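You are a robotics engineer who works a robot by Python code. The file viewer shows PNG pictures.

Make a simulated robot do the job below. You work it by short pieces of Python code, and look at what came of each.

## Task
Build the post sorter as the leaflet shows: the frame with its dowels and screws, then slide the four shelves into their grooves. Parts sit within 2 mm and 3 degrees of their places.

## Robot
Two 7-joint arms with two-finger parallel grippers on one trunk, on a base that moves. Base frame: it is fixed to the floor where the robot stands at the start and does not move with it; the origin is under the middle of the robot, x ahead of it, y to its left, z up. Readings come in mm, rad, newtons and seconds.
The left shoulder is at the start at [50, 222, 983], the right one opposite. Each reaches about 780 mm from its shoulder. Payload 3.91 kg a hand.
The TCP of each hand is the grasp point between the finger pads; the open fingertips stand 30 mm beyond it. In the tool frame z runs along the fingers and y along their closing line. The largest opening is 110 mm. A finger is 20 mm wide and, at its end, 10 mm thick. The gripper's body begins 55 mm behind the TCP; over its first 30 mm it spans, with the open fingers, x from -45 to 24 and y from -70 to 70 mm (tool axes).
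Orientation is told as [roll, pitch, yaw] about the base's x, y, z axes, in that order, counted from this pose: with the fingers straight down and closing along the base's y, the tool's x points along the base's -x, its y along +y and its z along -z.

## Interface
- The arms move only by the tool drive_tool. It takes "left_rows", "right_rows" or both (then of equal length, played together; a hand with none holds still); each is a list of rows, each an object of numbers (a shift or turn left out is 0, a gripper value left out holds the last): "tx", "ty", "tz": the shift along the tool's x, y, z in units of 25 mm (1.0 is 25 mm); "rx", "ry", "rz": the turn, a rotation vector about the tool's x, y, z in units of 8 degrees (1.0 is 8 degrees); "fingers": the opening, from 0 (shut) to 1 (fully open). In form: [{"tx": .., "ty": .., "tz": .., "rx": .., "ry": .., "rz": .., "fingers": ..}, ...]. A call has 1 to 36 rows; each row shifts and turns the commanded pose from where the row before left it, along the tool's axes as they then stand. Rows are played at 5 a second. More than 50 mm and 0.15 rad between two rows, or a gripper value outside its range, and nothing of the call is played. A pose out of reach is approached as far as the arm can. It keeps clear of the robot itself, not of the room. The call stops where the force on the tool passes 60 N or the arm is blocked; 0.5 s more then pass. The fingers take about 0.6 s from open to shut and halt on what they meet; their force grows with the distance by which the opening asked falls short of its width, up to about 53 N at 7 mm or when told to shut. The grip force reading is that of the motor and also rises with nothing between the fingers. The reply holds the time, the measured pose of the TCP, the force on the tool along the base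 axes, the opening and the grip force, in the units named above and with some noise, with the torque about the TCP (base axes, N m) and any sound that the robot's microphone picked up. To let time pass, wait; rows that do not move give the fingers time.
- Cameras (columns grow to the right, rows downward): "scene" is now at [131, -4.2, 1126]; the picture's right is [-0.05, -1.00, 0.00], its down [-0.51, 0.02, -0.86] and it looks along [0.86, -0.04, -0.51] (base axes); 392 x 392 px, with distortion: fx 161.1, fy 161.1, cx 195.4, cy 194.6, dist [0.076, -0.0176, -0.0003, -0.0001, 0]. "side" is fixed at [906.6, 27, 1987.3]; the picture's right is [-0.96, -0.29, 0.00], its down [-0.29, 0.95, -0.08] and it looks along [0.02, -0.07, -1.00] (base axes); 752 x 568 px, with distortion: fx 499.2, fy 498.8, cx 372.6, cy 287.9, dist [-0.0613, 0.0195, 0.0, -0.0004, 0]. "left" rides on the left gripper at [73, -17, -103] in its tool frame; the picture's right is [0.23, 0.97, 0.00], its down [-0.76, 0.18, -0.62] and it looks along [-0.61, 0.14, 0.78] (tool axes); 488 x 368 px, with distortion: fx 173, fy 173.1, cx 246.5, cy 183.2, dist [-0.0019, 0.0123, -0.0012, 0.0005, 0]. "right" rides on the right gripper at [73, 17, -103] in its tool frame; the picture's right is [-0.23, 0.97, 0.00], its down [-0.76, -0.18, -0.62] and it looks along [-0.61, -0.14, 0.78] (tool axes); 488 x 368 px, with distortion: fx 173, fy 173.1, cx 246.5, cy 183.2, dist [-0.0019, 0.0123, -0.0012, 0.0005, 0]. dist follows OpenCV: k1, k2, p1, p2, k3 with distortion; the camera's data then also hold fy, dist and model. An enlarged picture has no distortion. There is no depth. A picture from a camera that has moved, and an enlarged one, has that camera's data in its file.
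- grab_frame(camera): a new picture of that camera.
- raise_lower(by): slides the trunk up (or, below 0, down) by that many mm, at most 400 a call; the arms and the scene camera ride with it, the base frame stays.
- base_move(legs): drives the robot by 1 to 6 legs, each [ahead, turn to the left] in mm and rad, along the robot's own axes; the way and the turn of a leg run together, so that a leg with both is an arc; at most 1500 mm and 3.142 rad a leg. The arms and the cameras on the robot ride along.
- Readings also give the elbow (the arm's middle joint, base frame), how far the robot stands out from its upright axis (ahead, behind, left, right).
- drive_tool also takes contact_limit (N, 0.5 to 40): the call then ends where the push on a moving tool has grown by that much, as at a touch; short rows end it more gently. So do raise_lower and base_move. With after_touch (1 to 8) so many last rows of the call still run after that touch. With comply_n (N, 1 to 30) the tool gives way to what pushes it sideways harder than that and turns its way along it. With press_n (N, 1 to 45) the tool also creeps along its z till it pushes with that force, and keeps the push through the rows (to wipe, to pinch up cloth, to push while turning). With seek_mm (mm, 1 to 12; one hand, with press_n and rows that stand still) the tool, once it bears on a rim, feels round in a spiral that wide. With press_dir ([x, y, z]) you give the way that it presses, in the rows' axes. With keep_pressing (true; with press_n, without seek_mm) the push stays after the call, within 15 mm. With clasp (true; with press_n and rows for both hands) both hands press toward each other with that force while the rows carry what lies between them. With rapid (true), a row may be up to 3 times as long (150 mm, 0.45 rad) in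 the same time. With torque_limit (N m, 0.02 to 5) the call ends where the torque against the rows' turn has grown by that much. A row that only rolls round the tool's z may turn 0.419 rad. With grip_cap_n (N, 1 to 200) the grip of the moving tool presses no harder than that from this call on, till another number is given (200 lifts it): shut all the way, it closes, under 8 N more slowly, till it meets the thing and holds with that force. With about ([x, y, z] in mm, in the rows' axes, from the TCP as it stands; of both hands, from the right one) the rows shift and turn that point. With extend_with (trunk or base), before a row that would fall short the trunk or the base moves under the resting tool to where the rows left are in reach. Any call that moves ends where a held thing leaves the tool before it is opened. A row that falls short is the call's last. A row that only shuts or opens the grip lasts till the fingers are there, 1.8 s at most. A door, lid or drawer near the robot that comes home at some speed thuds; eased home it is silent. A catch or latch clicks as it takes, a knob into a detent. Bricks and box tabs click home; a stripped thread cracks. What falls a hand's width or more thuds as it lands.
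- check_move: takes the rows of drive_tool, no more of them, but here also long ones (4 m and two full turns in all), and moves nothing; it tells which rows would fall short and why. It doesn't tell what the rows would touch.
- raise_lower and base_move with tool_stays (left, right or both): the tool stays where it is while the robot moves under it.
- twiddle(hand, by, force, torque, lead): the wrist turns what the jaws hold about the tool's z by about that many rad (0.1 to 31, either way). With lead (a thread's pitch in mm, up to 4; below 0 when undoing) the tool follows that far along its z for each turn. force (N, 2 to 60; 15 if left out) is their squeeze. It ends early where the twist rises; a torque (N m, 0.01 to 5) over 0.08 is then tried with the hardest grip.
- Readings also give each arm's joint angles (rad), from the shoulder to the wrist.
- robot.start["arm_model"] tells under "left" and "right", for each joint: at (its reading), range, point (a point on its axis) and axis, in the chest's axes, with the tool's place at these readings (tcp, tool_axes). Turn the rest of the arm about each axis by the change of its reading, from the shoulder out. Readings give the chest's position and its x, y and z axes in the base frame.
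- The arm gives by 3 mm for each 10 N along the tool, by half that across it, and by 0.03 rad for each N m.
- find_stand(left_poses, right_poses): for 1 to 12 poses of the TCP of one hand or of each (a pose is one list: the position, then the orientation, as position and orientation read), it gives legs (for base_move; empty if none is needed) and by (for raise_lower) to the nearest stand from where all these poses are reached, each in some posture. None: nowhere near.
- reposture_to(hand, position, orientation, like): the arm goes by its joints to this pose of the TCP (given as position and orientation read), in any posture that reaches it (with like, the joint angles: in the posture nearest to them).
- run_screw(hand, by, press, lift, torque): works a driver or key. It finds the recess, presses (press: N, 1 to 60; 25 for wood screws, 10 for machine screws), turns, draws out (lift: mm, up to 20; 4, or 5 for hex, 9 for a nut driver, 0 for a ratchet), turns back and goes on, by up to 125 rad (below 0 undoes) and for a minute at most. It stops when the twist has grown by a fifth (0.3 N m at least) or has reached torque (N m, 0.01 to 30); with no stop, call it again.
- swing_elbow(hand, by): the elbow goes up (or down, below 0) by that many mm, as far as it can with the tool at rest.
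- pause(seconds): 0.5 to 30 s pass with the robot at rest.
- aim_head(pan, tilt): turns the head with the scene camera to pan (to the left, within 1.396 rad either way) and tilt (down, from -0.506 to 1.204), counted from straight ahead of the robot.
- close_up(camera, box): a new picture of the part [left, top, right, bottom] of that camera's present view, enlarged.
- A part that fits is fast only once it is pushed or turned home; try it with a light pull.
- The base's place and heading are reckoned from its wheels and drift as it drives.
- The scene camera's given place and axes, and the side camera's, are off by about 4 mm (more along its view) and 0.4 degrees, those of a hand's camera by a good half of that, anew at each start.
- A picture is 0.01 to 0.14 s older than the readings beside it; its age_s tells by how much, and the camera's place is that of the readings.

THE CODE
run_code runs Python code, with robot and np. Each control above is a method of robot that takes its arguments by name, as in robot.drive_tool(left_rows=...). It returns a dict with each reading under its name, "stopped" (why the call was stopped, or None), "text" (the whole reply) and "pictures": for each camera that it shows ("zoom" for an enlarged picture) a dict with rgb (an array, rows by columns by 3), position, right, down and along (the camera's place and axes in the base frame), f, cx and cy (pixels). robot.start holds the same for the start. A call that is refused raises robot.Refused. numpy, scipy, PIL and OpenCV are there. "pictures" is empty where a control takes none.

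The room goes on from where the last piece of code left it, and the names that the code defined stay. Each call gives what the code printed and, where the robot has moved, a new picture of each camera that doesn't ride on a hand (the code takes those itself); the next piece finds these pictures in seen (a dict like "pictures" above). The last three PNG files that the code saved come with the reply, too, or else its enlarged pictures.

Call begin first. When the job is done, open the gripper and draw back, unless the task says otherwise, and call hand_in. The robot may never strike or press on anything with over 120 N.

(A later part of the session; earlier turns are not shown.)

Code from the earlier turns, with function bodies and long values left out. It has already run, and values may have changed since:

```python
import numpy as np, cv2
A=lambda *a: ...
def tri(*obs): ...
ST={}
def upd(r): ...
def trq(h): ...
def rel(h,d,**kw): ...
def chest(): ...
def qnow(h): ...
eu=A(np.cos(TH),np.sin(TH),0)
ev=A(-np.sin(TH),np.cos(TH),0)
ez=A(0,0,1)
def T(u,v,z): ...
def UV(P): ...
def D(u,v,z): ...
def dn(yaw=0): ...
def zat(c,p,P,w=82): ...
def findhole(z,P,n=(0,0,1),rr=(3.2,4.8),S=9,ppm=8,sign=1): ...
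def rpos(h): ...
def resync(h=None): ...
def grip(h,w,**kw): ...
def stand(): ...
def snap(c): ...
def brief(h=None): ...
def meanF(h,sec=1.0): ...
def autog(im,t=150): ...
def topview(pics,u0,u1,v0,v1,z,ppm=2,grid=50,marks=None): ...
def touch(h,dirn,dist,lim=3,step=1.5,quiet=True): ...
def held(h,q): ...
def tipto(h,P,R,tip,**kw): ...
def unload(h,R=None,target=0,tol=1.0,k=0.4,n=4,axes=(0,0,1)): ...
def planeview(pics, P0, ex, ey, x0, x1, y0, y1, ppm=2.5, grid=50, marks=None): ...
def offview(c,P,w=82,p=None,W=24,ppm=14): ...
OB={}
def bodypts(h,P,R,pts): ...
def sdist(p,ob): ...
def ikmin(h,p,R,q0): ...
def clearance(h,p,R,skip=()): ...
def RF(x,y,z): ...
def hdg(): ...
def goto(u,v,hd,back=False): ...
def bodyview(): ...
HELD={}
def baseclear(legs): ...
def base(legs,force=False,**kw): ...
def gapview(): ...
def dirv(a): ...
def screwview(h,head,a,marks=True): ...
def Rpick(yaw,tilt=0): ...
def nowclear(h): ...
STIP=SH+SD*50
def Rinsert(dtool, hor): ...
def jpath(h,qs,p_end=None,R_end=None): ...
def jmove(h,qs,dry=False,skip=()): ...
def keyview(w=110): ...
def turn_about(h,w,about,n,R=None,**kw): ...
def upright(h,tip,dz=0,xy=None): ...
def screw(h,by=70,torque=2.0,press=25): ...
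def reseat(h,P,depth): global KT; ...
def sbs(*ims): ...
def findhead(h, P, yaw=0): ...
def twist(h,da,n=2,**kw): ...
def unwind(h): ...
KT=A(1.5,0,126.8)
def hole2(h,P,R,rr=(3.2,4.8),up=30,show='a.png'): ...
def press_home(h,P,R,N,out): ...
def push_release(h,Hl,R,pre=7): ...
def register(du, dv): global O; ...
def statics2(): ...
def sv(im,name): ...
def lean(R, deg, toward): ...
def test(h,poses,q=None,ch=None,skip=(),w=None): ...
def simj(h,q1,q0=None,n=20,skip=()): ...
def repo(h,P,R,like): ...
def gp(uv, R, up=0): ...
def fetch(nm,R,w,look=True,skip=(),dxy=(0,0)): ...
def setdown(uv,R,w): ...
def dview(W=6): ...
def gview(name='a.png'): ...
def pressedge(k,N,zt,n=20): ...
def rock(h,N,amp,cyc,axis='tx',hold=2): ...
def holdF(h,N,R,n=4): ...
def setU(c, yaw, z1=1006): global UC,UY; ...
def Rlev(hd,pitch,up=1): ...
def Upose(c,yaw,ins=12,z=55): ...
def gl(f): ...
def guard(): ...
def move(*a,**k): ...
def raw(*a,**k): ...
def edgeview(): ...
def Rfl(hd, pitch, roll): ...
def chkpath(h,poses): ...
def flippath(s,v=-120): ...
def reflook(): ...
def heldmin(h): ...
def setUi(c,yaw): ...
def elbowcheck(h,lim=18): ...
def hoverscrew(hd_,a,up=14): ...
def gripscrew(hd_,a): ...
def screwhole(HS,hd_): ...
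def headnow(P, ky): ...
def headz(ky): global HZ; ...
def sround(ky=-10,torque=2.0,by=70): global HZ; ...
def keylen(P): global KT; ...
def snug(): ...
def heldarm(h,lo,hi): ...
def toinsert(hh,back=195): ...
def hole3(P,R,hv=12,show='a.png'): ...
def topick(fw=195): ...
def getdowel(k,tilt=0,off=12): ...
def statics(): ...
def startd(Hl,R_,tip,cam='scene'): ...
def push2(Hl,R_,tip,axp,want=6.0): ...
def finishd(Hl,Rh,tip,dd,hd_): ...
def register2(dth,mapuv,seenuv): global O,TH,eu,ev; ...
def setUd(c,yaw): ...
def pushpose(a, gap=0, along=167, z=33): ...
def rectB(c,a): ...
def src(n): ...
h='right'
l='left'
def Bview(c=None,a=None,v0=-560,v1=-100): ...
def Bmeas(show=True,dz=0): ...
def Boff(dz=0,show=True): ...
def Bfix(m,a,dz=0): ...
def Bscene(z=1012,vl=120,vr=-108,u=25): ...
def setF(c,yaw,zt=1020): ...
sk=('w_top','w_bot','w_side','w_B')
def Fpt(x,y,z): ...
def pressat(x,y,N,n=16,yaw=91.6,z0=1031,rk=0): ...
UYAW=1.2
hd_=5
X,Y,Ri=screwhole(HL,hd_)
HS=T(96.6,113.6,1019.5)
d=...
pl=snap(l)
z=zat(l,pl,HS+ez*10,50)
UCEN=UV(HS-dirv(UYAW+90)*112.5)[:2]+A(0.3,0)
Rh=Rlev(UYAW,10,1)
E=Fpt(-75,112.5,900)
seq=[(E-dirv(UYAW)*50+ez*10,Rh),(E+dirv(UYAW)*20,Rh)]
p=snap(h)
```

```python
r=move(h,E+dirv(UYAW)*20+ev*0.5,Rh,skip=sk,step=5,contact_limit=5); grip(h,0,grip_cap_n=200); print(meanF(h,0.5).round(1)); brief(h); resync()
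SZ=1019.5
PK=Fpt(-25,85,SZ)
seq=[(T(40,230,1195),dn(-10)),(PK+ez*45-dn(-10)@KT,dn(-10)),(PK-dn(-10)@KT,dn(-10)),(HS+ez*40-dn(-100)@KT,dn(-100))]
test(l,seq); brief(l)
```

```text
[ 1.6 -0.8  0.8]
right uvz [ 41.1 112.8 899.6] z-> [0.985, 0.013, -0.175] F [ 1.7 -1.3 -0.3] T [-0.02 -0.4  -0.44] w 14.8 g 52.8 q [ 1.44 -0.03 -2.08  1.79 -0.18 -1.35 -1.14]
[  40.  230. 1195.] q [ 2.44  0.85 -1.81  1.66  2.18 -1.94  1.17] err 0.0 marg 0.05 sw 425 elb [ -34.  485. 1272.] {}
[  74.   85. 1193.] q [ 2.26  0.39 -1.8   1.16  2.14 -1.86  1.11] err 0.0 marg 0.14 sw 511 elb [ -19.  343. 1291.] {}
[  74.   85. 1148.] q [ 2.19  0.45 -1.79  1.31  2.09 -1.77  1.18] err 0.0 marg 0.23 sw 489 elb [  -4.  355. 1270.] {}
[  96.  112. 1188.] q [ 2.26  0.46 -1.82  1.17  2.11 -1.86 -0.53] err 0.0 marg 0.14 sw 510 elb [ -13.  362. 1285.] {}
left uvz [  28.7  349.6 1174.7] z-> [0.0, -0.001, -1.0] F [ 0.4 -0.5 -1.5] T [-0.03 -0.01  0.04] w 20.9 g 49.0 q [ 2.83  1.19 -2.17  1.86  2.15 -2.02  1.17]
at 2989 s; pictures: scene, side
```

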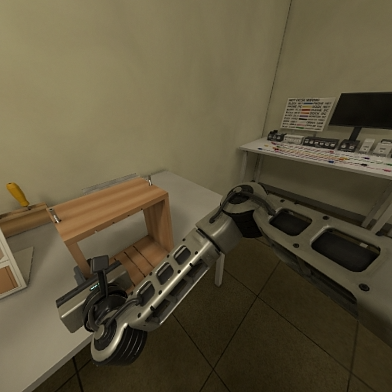

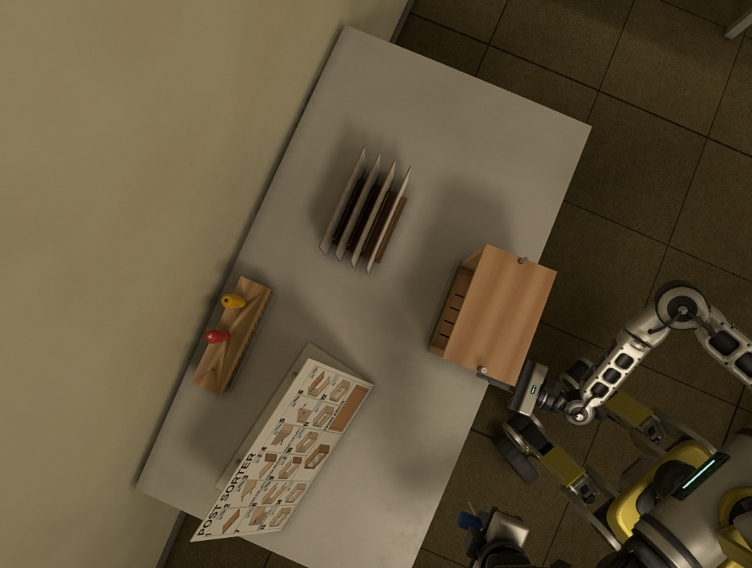

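```python
move(l,*seq[0],step=20); move(l,*seq[1],step=20,skip=('screw',))
keylen(PK); brief(l)
im,z=keyview(); sv(im,'a.png'); print(KT)
ims=[];obs=[]
for ky in(-10,-100,-170):
    Y,o,im,sco=headnow(HS+ez*31.5,ky); ims.append(im); obs.append(o); print(qnow(l))
X,e=tri(*obs); print(UV(X).round(1),e); sv(sbs(*ims),'b.png')
```

```text
key length True 129.8
left uvz [  73.2   82.5 1195.3] z-> [0.001, 0.003, -1.0] F [ 0.6  0.7 -0.7] T [0.03 0.03 0.02] w 20.9 g 48.7 q [ 2.35  0.35 -1.97  1.14  2.26 -1.8   1.06]
view dir in tool [-0.98  0.1   0.15]
[  1.5   0.  129.8]
head [  94.8  113.  1051. ] 2.03 0.96
[ 2.37  0.51 -2.    1.22  2.21 -1.81  0.96]
head [  93.8  113.4 1051. ] 2.03 0.94
[ 2.19  0.39 -1.78  0.98  2.04 -1.92 -0.64]
head [  93.8  114.3 1051. ] 1.98 0.91
[ 2.17  0.36 -1.7   1.03  2.02 -1.93 -1.76]
[  94.2  113.8 1052.8] [0.61, 0.28, 0.5]
at 3007 s; pictures: scene, side, a.png, b.png
```

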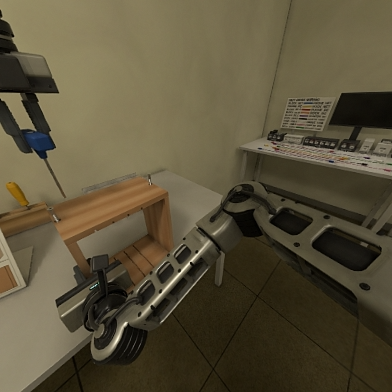

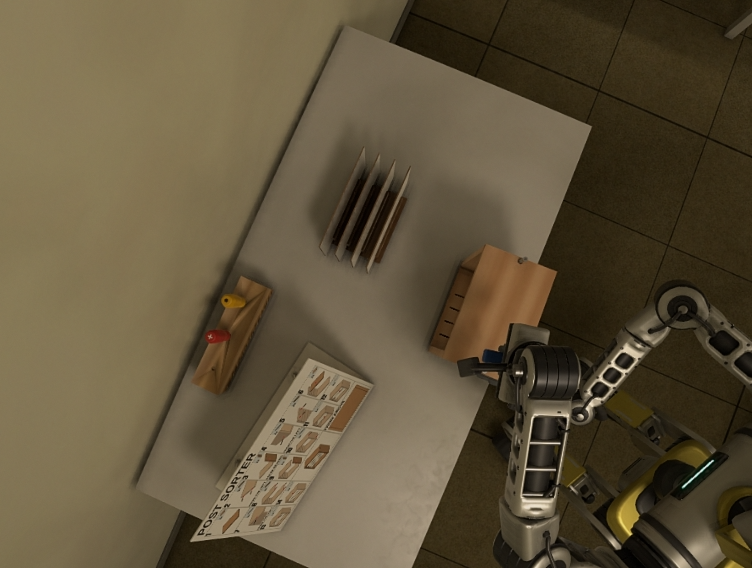

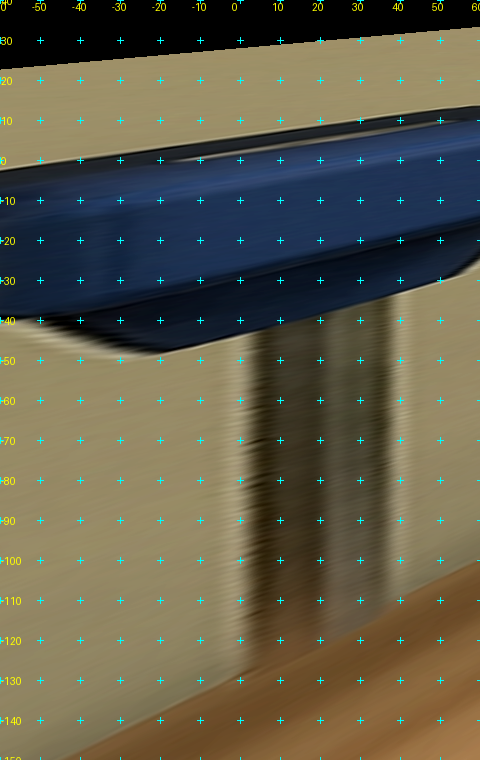

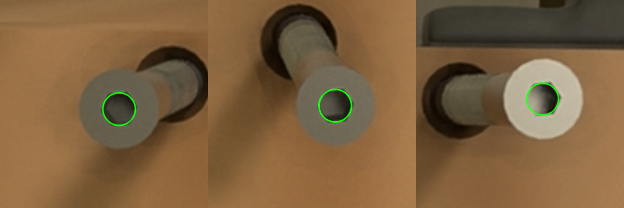

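```python
AX=X.copy(); AX[2]=0; HZ=1052.0; ims=[]
for ky in(-100,-10):
    tipto(l,AX+ez*(HZ+6),dn(ky),KT,skip=('screw',),step=10); upd(robot.pause(seconds=0.5)); print(UV(held(l,KT)).round(1),qnow(l))
    ims.append(offview('scene',AX+ez*HZ,66,W=24,ppm=14))
sv(sbs(*ims),'a.png')
```

```text
[  94.1  113.5 1058.2] [ 2.29  0.45 -1.89  1.17  2.16 -1.84 -0.55]
[  94.2  113.3 1058.5] [ 2.41  0.39 -2.12  1.17  2.32 -1.75  0.95]
at 3014 s; pictures: scene, side, a.png
```

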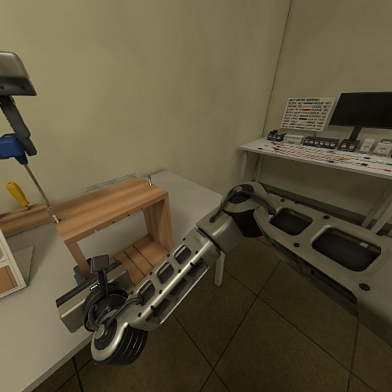

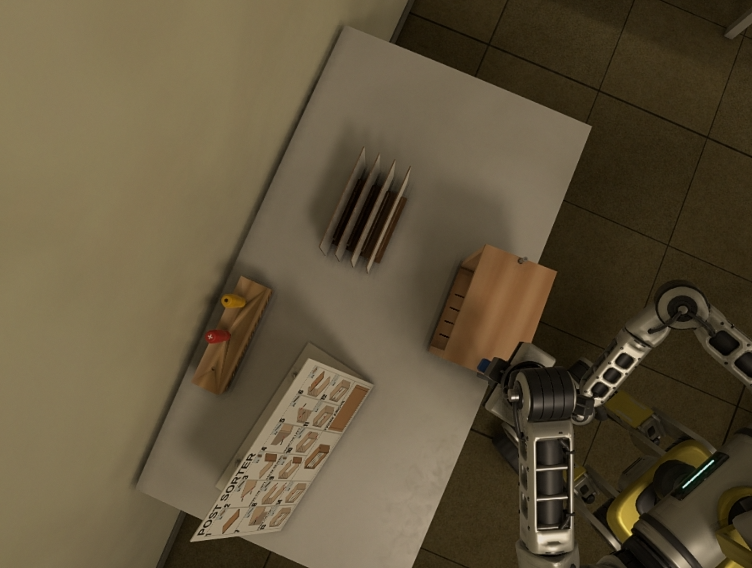

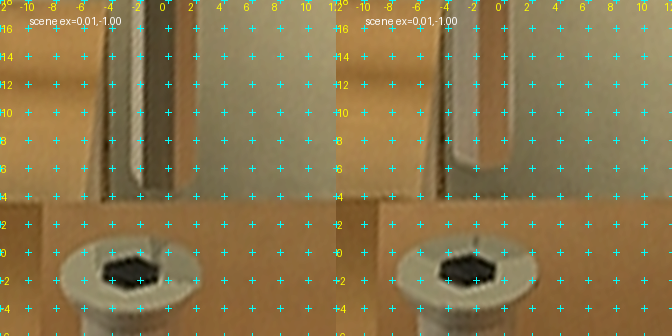

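```python
KT=A(0,0,129.8); HELD[l]=[KT]; AX=AX+ev*0.4
def sround(ky=-10,torque=2.0,by=70):
    global HZ
    tipto(l,AX+ez*(HZ+5),dn(ky),KT,skip=('screw',),step=10); upd(robot.pause(seconds=0.5))
    r=screw(l,by=by,torque=torque); HZ-=min(r.get('turned',0)*3/6.283*0.9,HZ-SZ)
    upright(l,KT,4)
    if qnow(l)[5]<-1.9: upd(robot.swing_elbow(hand=l,by=40)); resync(l)
    a=offview('scene',AX+ez*HZ,66,W=24,ppm=14)
    im,Q=headz(-100); print('HZ',round(HZ,1),'right T',trq(h),ST[h+'_grip_width'],'left w',ST[l+'_grip_width']); return r,sbs(a,im)
r,im=sround(); sv(im,'a.png'); print(r['text'][:600])
```

```text
turned 3.159 in 62 s; stop: the bit has found no recess [] [] tip [  93.4  117.2 1050.2] z [ 0.01  0.01 -1.  ] T [-0.02  0.01 -0.02]
head [  97.4  113.1 1050.6] 2.0 0.95
  z 1051.4 off 3.4
HZ 1051.0 right T [-0.03 -0.06 -0.01] 14.8 left w 20.9
t: 3077.1
left_position: [630.6, 22.4, 1180.0]
left_orientation: [0.011, 0.011, -1.85]
left_ft_force: [-0.4, -0.9, -1.1]
left_mean force: [0.18, 0.05, 3.38]
left_torque: [-0.02, 0.01, -0.02]
left_grip_width: 20.9
left_grip_force: 49.0
left_joint angles: [2.079, 0.499, -1.51, 1.23, 1.901, -2.002, -0.386]
left_elbow: [585.6, 279.6, 1244.5]
right_position: [579.5, 27.6, 901.1]
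right_orientation: [-0.001, 1.393, 3.004]
right_ft_force: [-0.6, 0.5, 0.8]
right_mean force: [0.27, -0.14, 0.93]
right_torque: [0.0, -0.1, -0.01]
right_grip_width: 14.8
right_grip_force: 52.7
right_joint angles: [1.44, -0.0
at 3080 s; pictures: scene, side, a.png
```

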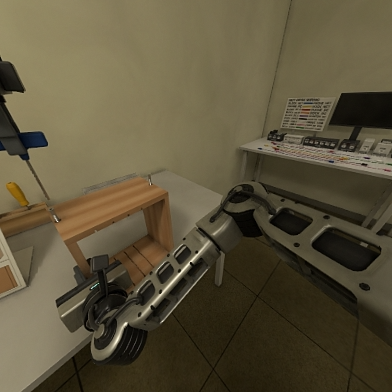

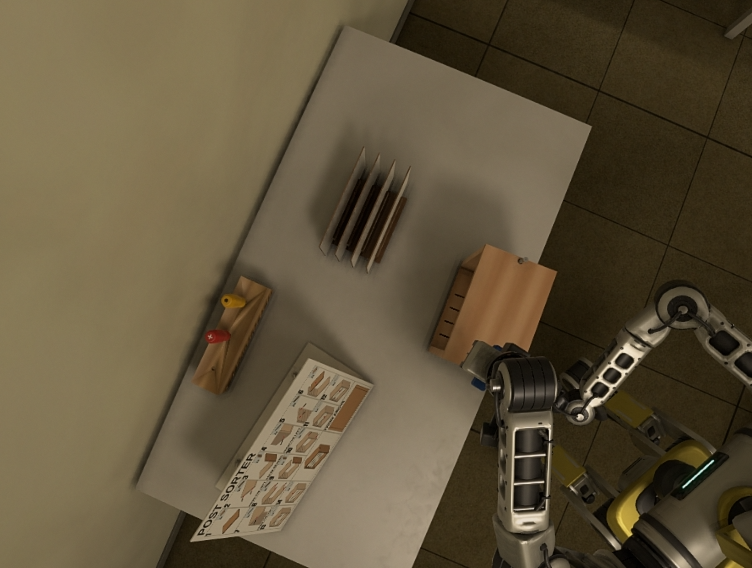

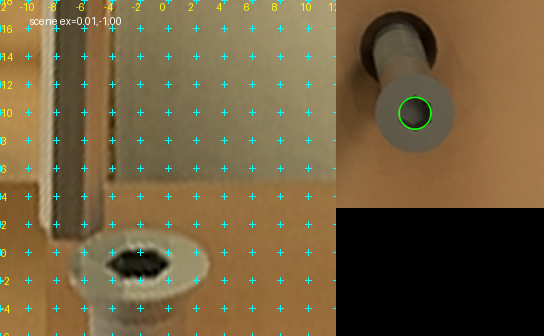

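```python
def remeasure(P,kys=(-100,-170,-10)):
    global AX,HZ
    ims=[];obs=[]
    for ky in kys:
        Y,o,im,sco=headnow(P,ky); ims.append(im)
        if sco>0.7: obs.append(o)
    X,e=tri(*obs); print(UV(X).round(1),e); AX=X.copy(); AX[2]=0; HZ=0.5*(X[2]+P[2]); return sbs(*ims)
im0=remeasure(T(97.3,113.3,1051)); AX=AX+ev*0.4
if qnow(l)[5]<-1.8: upd(robot.swing_elbow(hand=l,by=40)); resync(l)
print(qnow(l))
r,im=sround(); sv(sbs(im0,im),'a.png')
```

```text
head [  96.8  114.  1051. ] 2.0 0.95
head [  96.7  113.4 1051. ] 1.99 0.91
head [  96.6  113.9 1051. ] 2.02 0.96
[  96.7  113.7 1050.6] [0.16, 0.33, 0.18]
[ 2.42  0.48 -2.09  1.22  2.27 -1.78  0.93]
turned 15.952 in 53 s; stop: None [] [] tip [  97.3  113.3 1046.3] z [ 0.  0. -1.] T [ 0.02  0.   -0.01]
head [  96.2  114.4 1043.9] 1.99 0.94
  z 1043.3 off 0.5
HZ 1043.6 right T [-0.1  -0.49 -0.11] 14.8 left w 20.9
at 3152 s; pictures: scene, side, a.png
```

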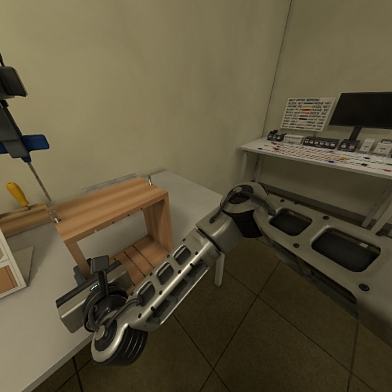

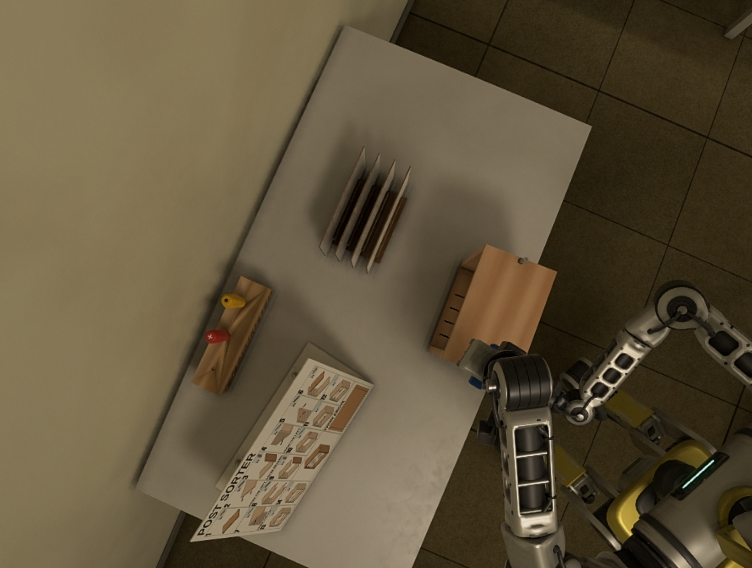

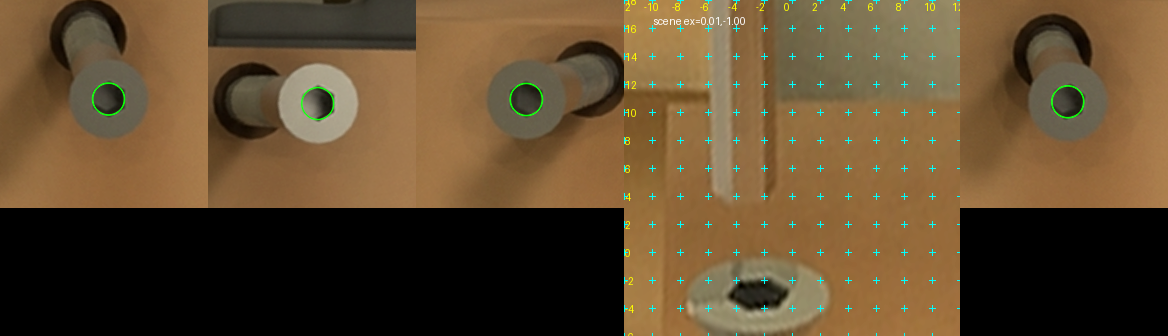

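```python
ims=[]
for k in range(2):
    r,im=sround(); ims.append(im)
    if r['stopped']: break
sv(sbs(*ims),'a.png')
```

```text
turned 16.092 in 58 s; stop: None [] [] tip [  96.9  114.7 1038. ] z [ 0.01 -0.   -1.  ] T [ 0.01 -0.02  0.01]
head [  96.3  113.8 1036.7] 2.0 0.96
  z 1038.0 off 0.2
HZ 1037.4 right T [-0.02 -0.39 -0.06] 14.8 left w 20.9
turned 16.214 in 60 s; stop: None [] [] tip [  97.6  114.6 1029.5] z [ 0. -0. -1.] T [-0.01 -0.03  0.01]
head [  96.5  113.9 1030.4] 1.99 0.94
  z 1031.2 off 0.0
HZ 1030.8 right T [-0.02 -0.64 -0.11] 14.8 left w 20.9
at 3289 s; pictures: scene, side, a.png
```

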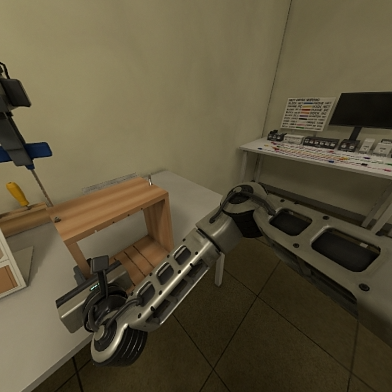

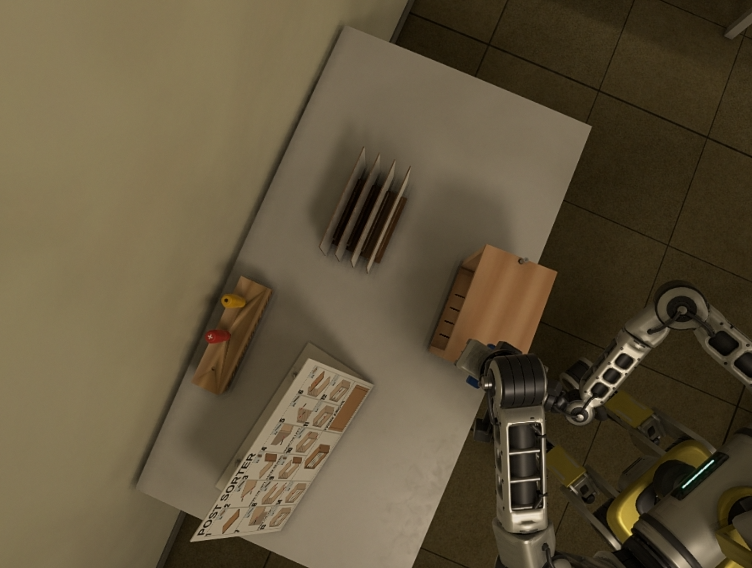

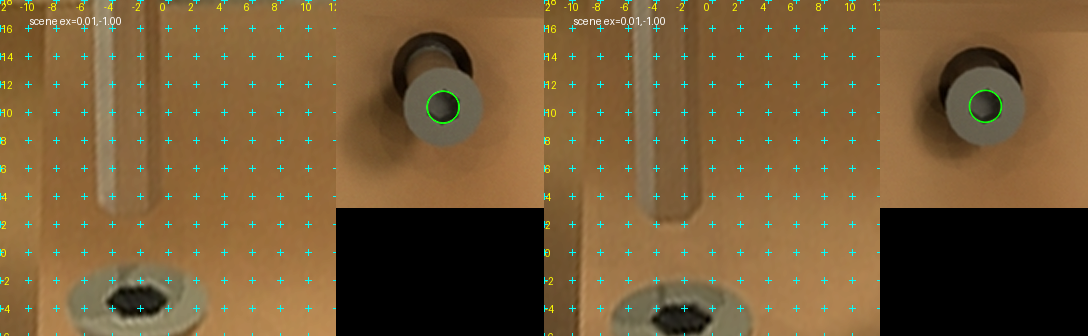

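```python
keylen(PK); HZ=1029.0
r,im=sround(); sv(im,'a.png')
```

```text
key length True 128.6
turned 16.179 in 60 s; stop: None [] [] tip [  95.6  113.8 1023.7] z [ 0.  0. -1.] T [-0.02  0.02 -0.02]
head [  95.3  113.9 1022. ] 1.99 0.96
  z 1024.1 off 1.2
HZ 1023.0 right T [-0.03  0.06 -0.26] 14.8 left w 20.9
at 3365 s; pictures: scene, side, a.png
```

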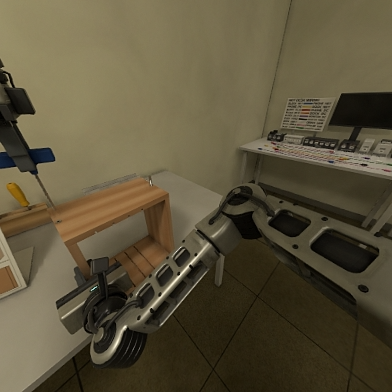

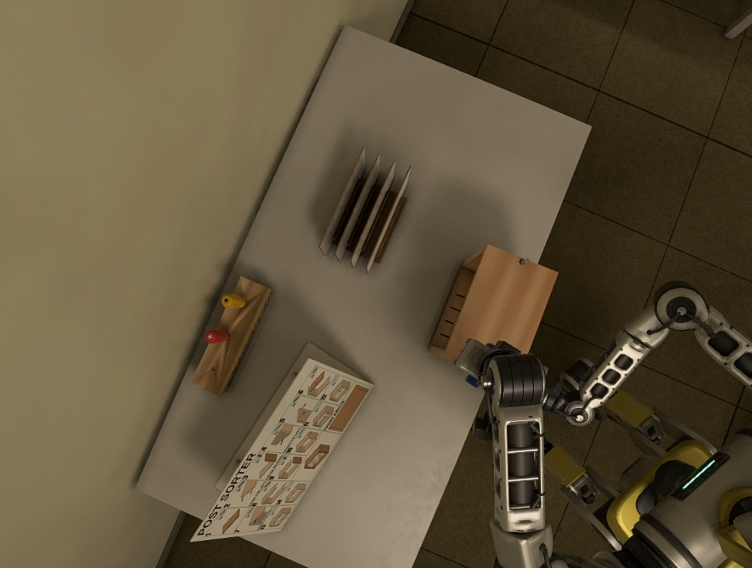

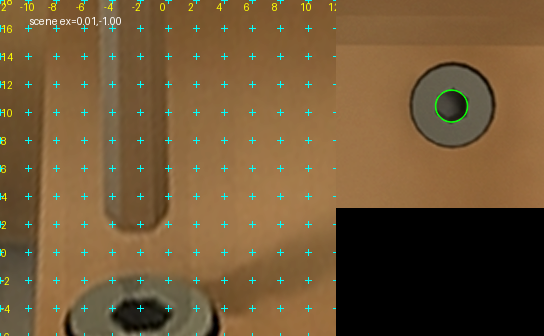

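```python
im0=remeasure(T(95.4,113.9,1020.5),kys=(-100,-10)); AX=AX+ev*0.3; HZ=1020.5
tipto(l,AX+ez*(HZ+5),dn(-10),KT,skip=('screw',),step=10); upd(robot.pause(seconds=0.5))
r=screw(l,by=12,torque=2.5); brief()
sv(sbs(im0,offview('scene',AX+ez*1017,66,W=24,ppm=14)),'a.png')
```

```text
head [  95.6  113.3 1020.5] 2.0 0.96
head [  95.9  113.4 1020.5] 2.0 0.96
[  95.7  113.5 1021.1] [0.05, 0.05]
turned 1.466 in 34 s; stop: the grip bears no more twist [] [] tip [  94.   112.4 1014.8] z [-0.  0. -1.] T [0.02 0.06 0.03]
left uvz [  94.2  112.1 1143.4] z-> [-0.001, 0.003, -1.0] F [-0.4  0.4 -0.3] T [0.01 0.06 0.03] w 21.3 g 49.5 q [ 2.27  0.5  -1.96  1.32  2.16 -1.71  1.4 ]
right uvz [ 40.1 112.4 899.2] z-> [0.986, 0.001, -0.169] F [-2.5  0.3  1. ] T [-0.08  0.47 -0.36] w 14.8 g 52.5 q [ 1.43 -0.04 -2.08  1.79 -0.18 -1.37 -1.14]
at 3406 s; pictures: scene, side, a.png
```

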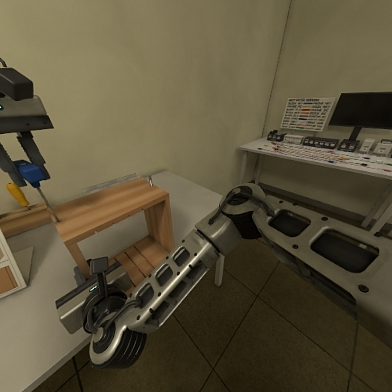

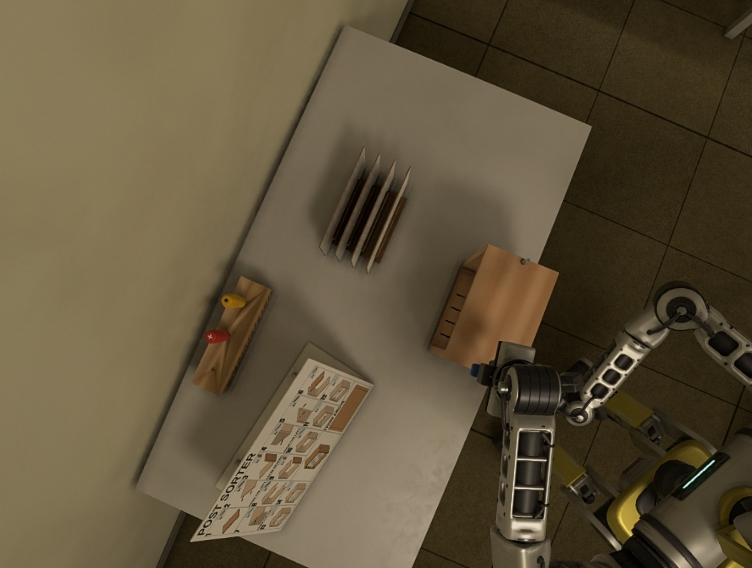

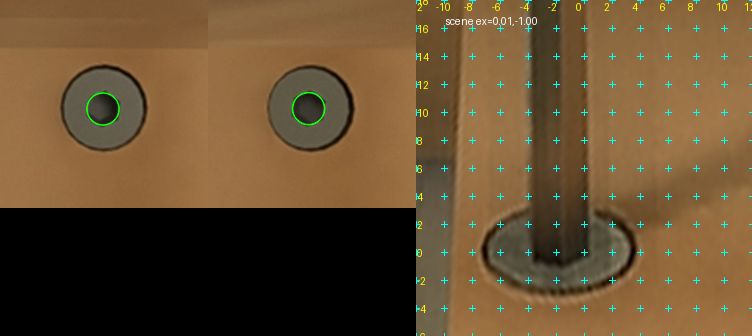

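```python
snug(); upright(l,KT,4); keylen(PK)
Y,o,im,sco=headnow(AX+ez*SZ,-100); sv(sbs(im,offview('scene',AX+ez*1017,66,W=24,ppm=14)),'a.png')
```

```text
[-0.52  0.15  5.9 ]
0 ang 0.058 Tz 0.0 w 21.5 F [-1.   1.2  6.4] right Tz -0.39 []
1 ang 0.100 Tz 0.76 w 21.5 F [-2.5  0.3  5.9] right Tz -0.32 []
2 ang 0.127 Tz 1.43 w 21.5 F [-1.1 -1.   4.8] right Tz -0.65 []
3 ang 0.180 Tz 1.71 w 21.3 F [ 0.  -0.9  6.2] right Tz -0.97 []
4 ang 0.240 Tz 1.67 w 21.6 F [ 0.3 -1.5  5. ] right Tz -1.0 []
5 ang 0.298 Tz 1.86 w 22.0 F [0.1 0.2 4. ] right Tz -1.21 []
6 ang 0.354 Tz 1.88 w 22.8 F [ 0.3 -1.   4.4] right Tz -1.47 []
7 ang 0.421 Tz 1.86 w 23.3 F [ 0.5 -1.5  4.8] right Tz -1.34 []
8 ang 0.477 Tz 0.92 w 23.8 F [ 1.5 -0.3  2.2] right Tz -0.98 []
unwound 4 [-0.08  0.08  0.01] 21.4
left uvz [  95.4  114.3 1169.7] z-> [0.002, -0.004, -1.0] F [ 0.2  0.3 -0.7] T [ 0.02  0.02 -0.03] w 21.4 g 52.8 q [ 2.29  0.48 -1.92  1.25  2.16 -1.78  1.08]
right uvz [ 39.2 111.6 898.1] z-> [0.985, -0.003, -0.17] F [-1.1 -0.6  0.3] T [-0.07 -0.01 -0.59] w 14.8 g 53.1 q [ 1.43 -0.04 -2.08  1.79 -0.18 -1.38 -1.14]
key length True 124.4
head [  96.1  112.4 1019.5] 2.02 0.95
at 3438 s; pictures: scene, side, a.png
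```

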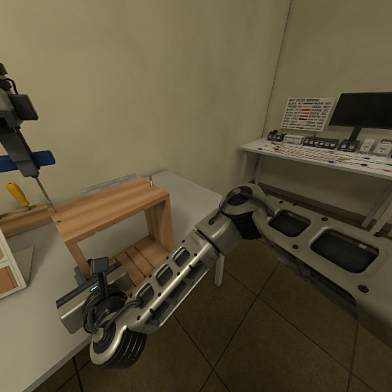

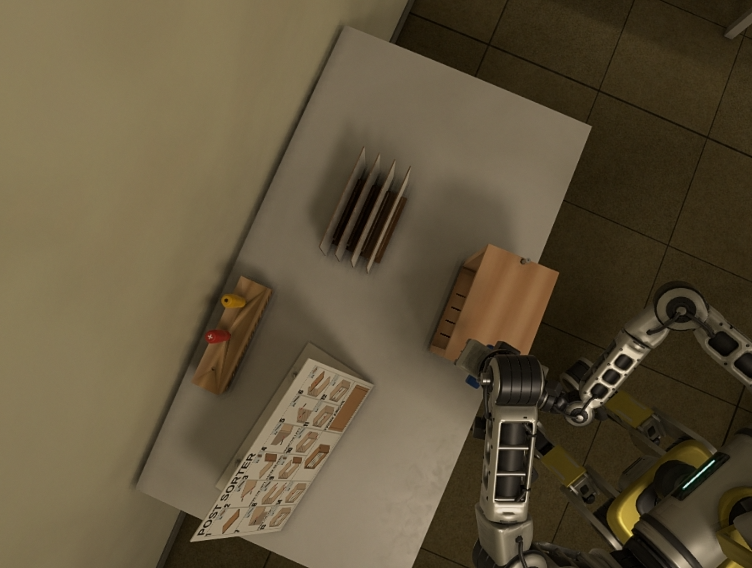

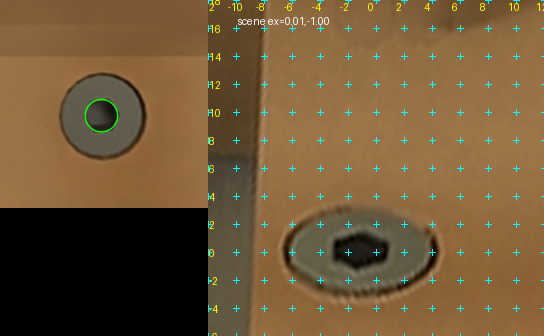

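```python
OB.pop('screw',None)
im,z=keyview(); sv(im,'a.png')
unload(h,axes=(1,1,0)); grip(h,40); move(h,rpos(h)-dirv(UYAW)*85+ez*12,Rh,skip=sk,step=8,contact_limit=8); brief(h)
move(l,T(40,200,1190),dn(-60),step=20); move(l,RF(340,250,1175),dn(hdg()+10),step=20); brief(l)
print(baseclear([[-130,0]]))
```

```text
view dir in tool [0.17 0.96 0.23]
right uvz [-44.4 110.4 911.7] z-> [0.985, 0.016, -0.169] F [-0.6  0.1  0.1] T [ 0.01 -0.02  0.03] w 39.9 g 0.2 q [ 1.42  0.03 -2.13  2.11 -0.24 -1.63 -1.18]
left uvz [   7.6  249.8 1176. ] z-> [0.002, -0.002, -1.0] F [ 1.4  0.4 -0.8] T [-0.    0.03 -0.02] w 21.4 g 53.0 q [ 2.56  0.95 -1.93  1.86  2.24 -1.86  1.08]
{}
at 3446 s; pictures: scene, side, a.png
```

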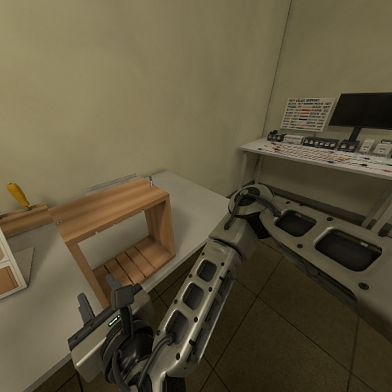

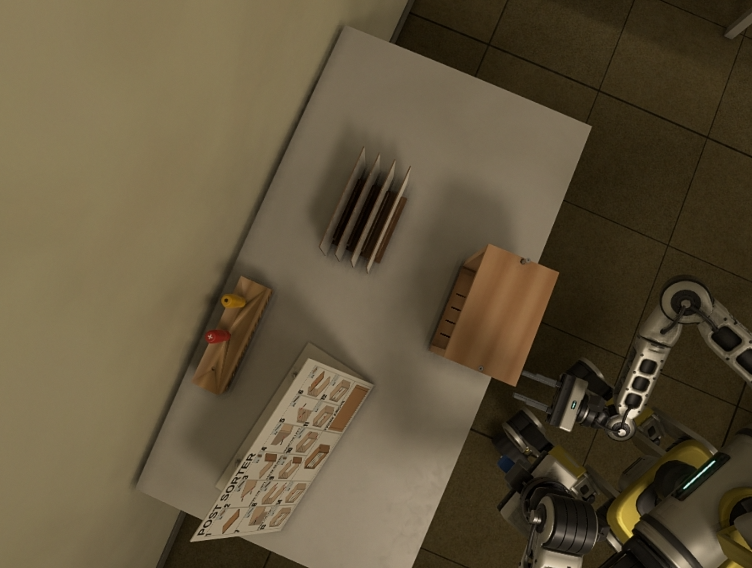

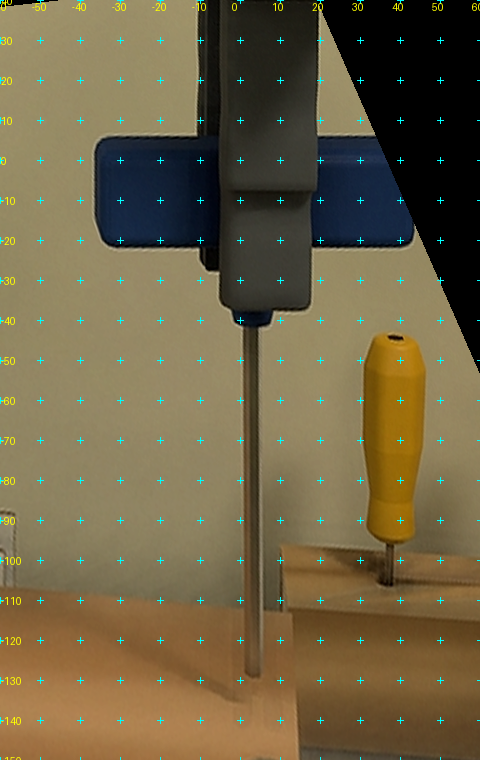

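```python
base([[-150,0]]); stand()
goto(-530,42,-30)
c=UV(chest()[0]); d=(A(-404,-30)-c[:2])@A(np.cos(np.radians(hdg())),np.sin(np.radians(hdg()))); print(d); print(baseclear([[d,0]]))
p=snap('scene'); sv(topview([p,zat('scene',p,Fpt(0,0,1019.5),190)],-20,220,-160,160,1019.5,3,20,marks=[rectB(UCEN,91.2)]),'a.png')
```

```text
stand uv [-538.  265. 1116.] heading -28.7
stand uv [-536.   40. 1116.] heading -30.7
148.79409706102794
{('leftheld', 'w_B'): 28}
at 3456 s; pictures: scene, side, a.png
```

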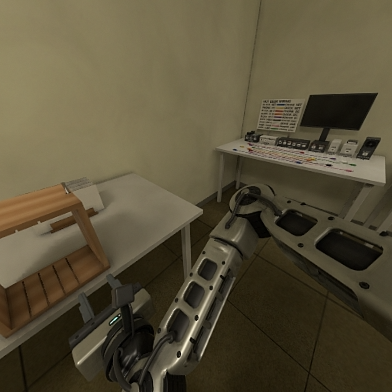

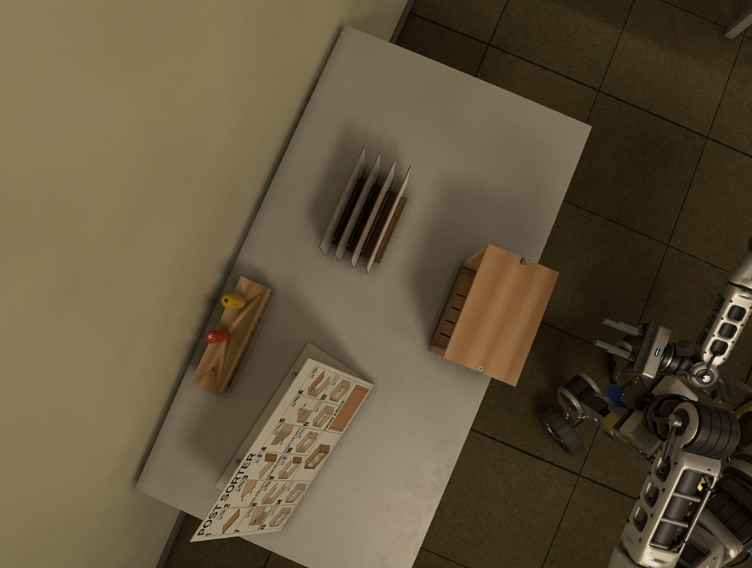

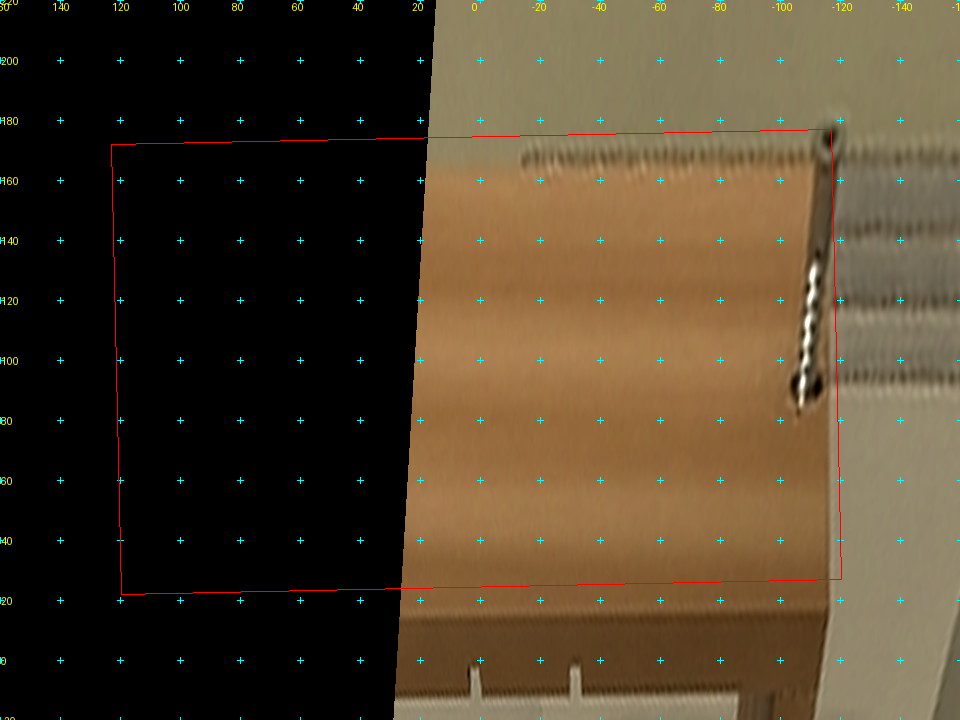

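```python
base([[143,0]]); stand()
register(-5,3); UYAW=0.4; UCEN=A(96.5,0.5); setF(UCEN,UYAW-90,1020); OB.pop('screwR',None); HS=Fpt(0,-112.5,SZ); OB['screw']=(HS+ez*16,np.eye(3),A(5,5,16))
Rh=Rlev(UYAW,10,1); E=Fpt(-75,-112.5,900)
move(h,E-dirv(UYAW)*55+ez*10,Rh,step=10); upd(robot.pause(seconds=0.5)); brief(h); elbowcheck(h)
p=snap(h); sv(planeview([p,zat(h,p,E+ez*40,150)],E,-dirv(UYAW+90),ez,-50,50,-30,130,5,10),'a.png')
pl=snap(l); sv(topview([pl],-20,220,-160,160,1019.5,3,20,marks=[rectB(UCEN,90+UYAW)]),'b.png')
```

```text
stand uv [-415.  -32. 1115.] heading -31.1
right uvz [ -31.3 -112.   910.2] z-> [0.985, 0.004, -0.174] F [0.2 0.1 0.5] T [-0.04 -0.04 -0.01] w 39.9 g 0.0 q [ 1.42 -0.03 -2.08  2.04 -0.2  -1.57 -1.2 ]
  elbow [-218. -380. 1053.] clear 193 [ 1.42 -0.03 -2.08  2.04 -0.2  -1.57 -1.2 ]
at 3460 s; pictures: scene, side, a.png, b.png
```

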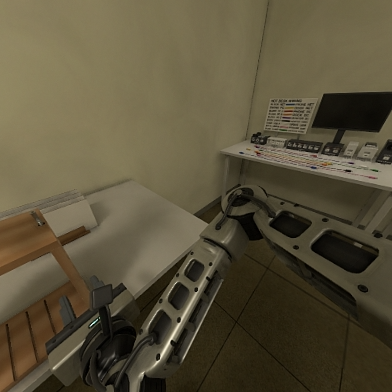

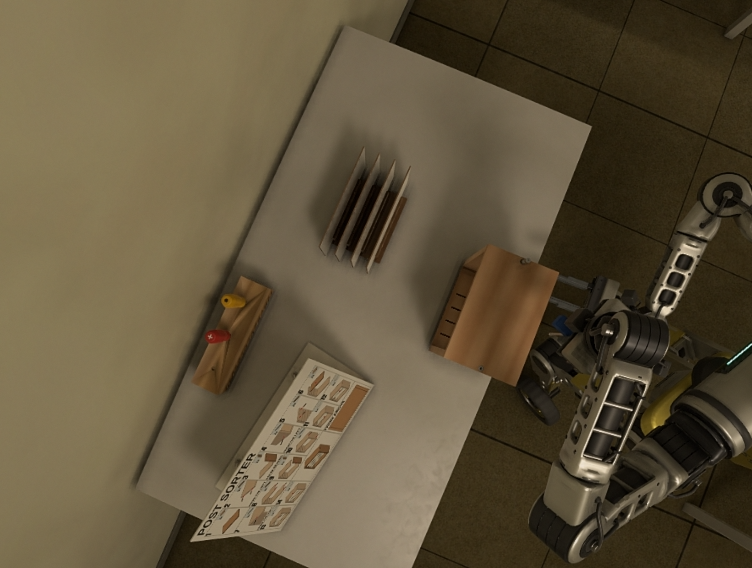

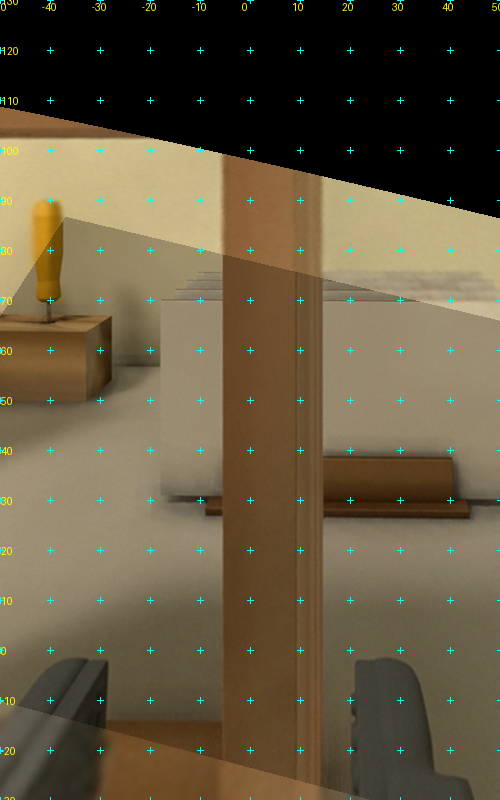

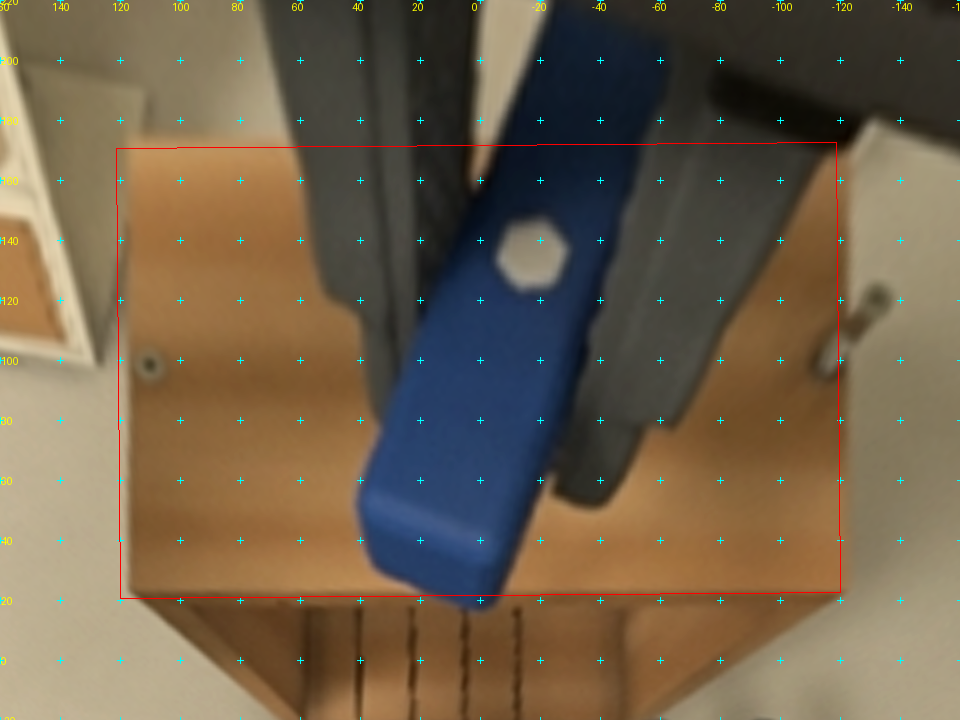

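```python
UYAW=0.0; UCEN=A(97.8,-2.0); setF(UCEN,UYAW-90,1020); HS=Fpt(0,-112.5,SZ); OB['screw']=(HS+ez*16,np.eye(3),A(5,5,16))
Rh=Rlev(UYAW,10,1); E=Fpt(-75,-112.5,900)
r=move(h,E+dirv(UYAW)*20,Rh,skip=sk,step=5,contact_limit=5); grip(h,0,grip_cap_n=200); print(meanF(h,0.5).round(1)); brief(h); resync()
PK=Fpt(-25,-80,SZ)
move(l,PK+ez*45-dn(-10)@KT,dn(-10),step=20,skip=('screw',)); keylen(PK)
im0=remeasure(HS+ez*31.5,kys=(-10,-100,-170)); AX=AX+ev*0.3
p=snap(l); Yh,r_,sc_,imh=findhole(zat(l,p,HS,82),HS,ez,(4.9,5.8),6); print('countersink',UV(Yh).round(1),r_,sc_)
tipto(l,AX+ez*(HZ+6),dn(-10),KT,skip=('screw',),step=10); upd(robot.pause(seconds=0.5)); print(UV(held(l,KT)).round(1),qnow(l))
sv(sbs(im0,autog(imh),offview('scene',AX+ez*HZ,66,W=24,ppm=14)),'a.png')
```

```text
[ 0.1  0.4 -0.1]
right uvz [  41.6 -114.1  900.8] z-> [0.985, 0.0, -0.173] F [0.  0.6 0. ] T [-0.03 -0.09 -0.15] w 14.9 g 53.4 q [ 1.41 -0.07 -2.04  1.76 -0.17 -1.33 -1.19]
key length True 124.7
head [  96.5 -112.4 1051. ] 2.02 0.96
head [  96.  -112.2 1051. ] 2.03 0.95
head [  96.2 -112.7 1051. ] 1.99 0.94
[  96.2 -112.4 1051. ] [0.2, 0.34, 0.29]
countersink [  97.4 -114.1 1019.5] 5.370118202362907 0.7537014829075732
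[  96.1 -112.1 1056.8] [ 2.44  0.48 -2.15  1.25  2.31 -1.74  0.97]
at 3487 s; pictures: scene, side, a.png
```

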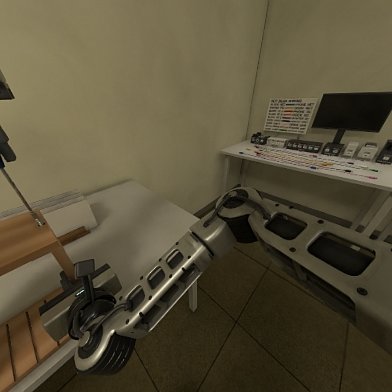

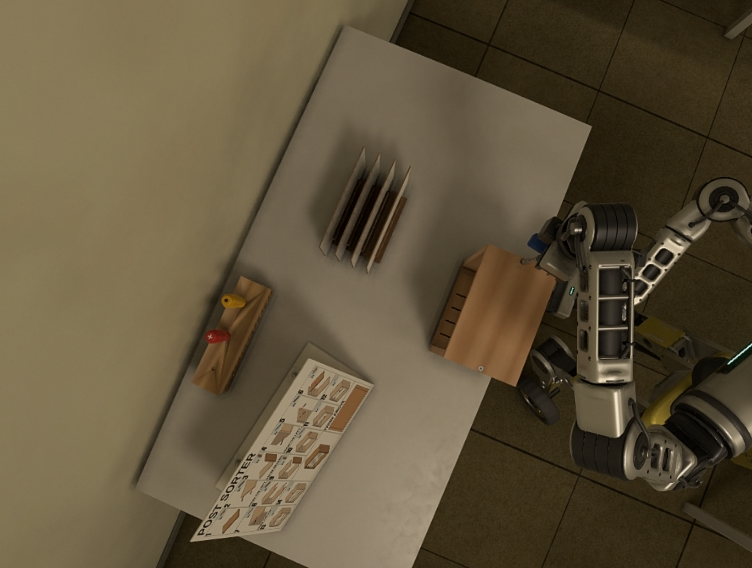

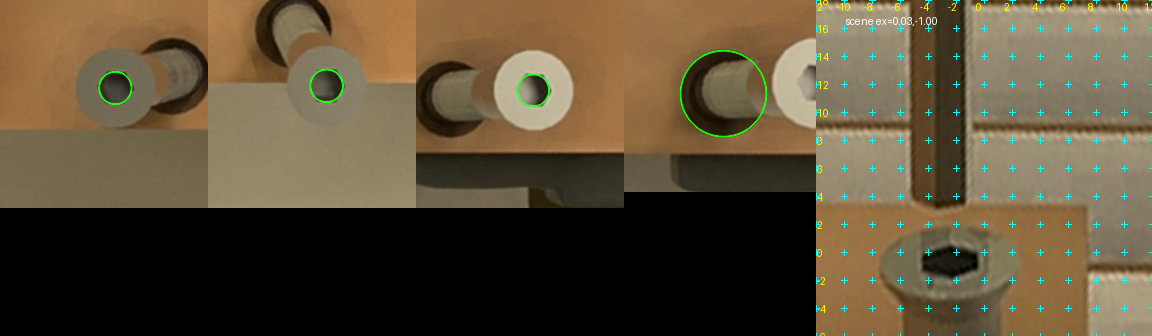

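```python
AX=T(97.0,-112.9,0)
r,im=sround(); 
im0=remeasure(AX+ez*HZ,kys=(-100,-10)); sv(sbs(im,im0),'a.png')
```

```text
turned 16.127 in 61 s; stop: None [] [] tip [  98.2 -113.2 1047.9] z [-0.01 -0.   -1.  ] T [ 0.02 -0.01  0.02]
head [  97.7 -113.8 1044.1] 2.01 0.96
  z 1046.1 off 0.9
HZ 1045.1 right T [-0.01  0.01 -0.08] 14.9 left w 21.4
head [  98.2 -114.1 1045.1] 2.0 0.95
head [  97.2 -113.9 1045.1] 1.99 0.96
[  97.9 -114.4 1043.3] [0.33, 0.33]
at 3561 s; pictures: scene, side, a.png
```

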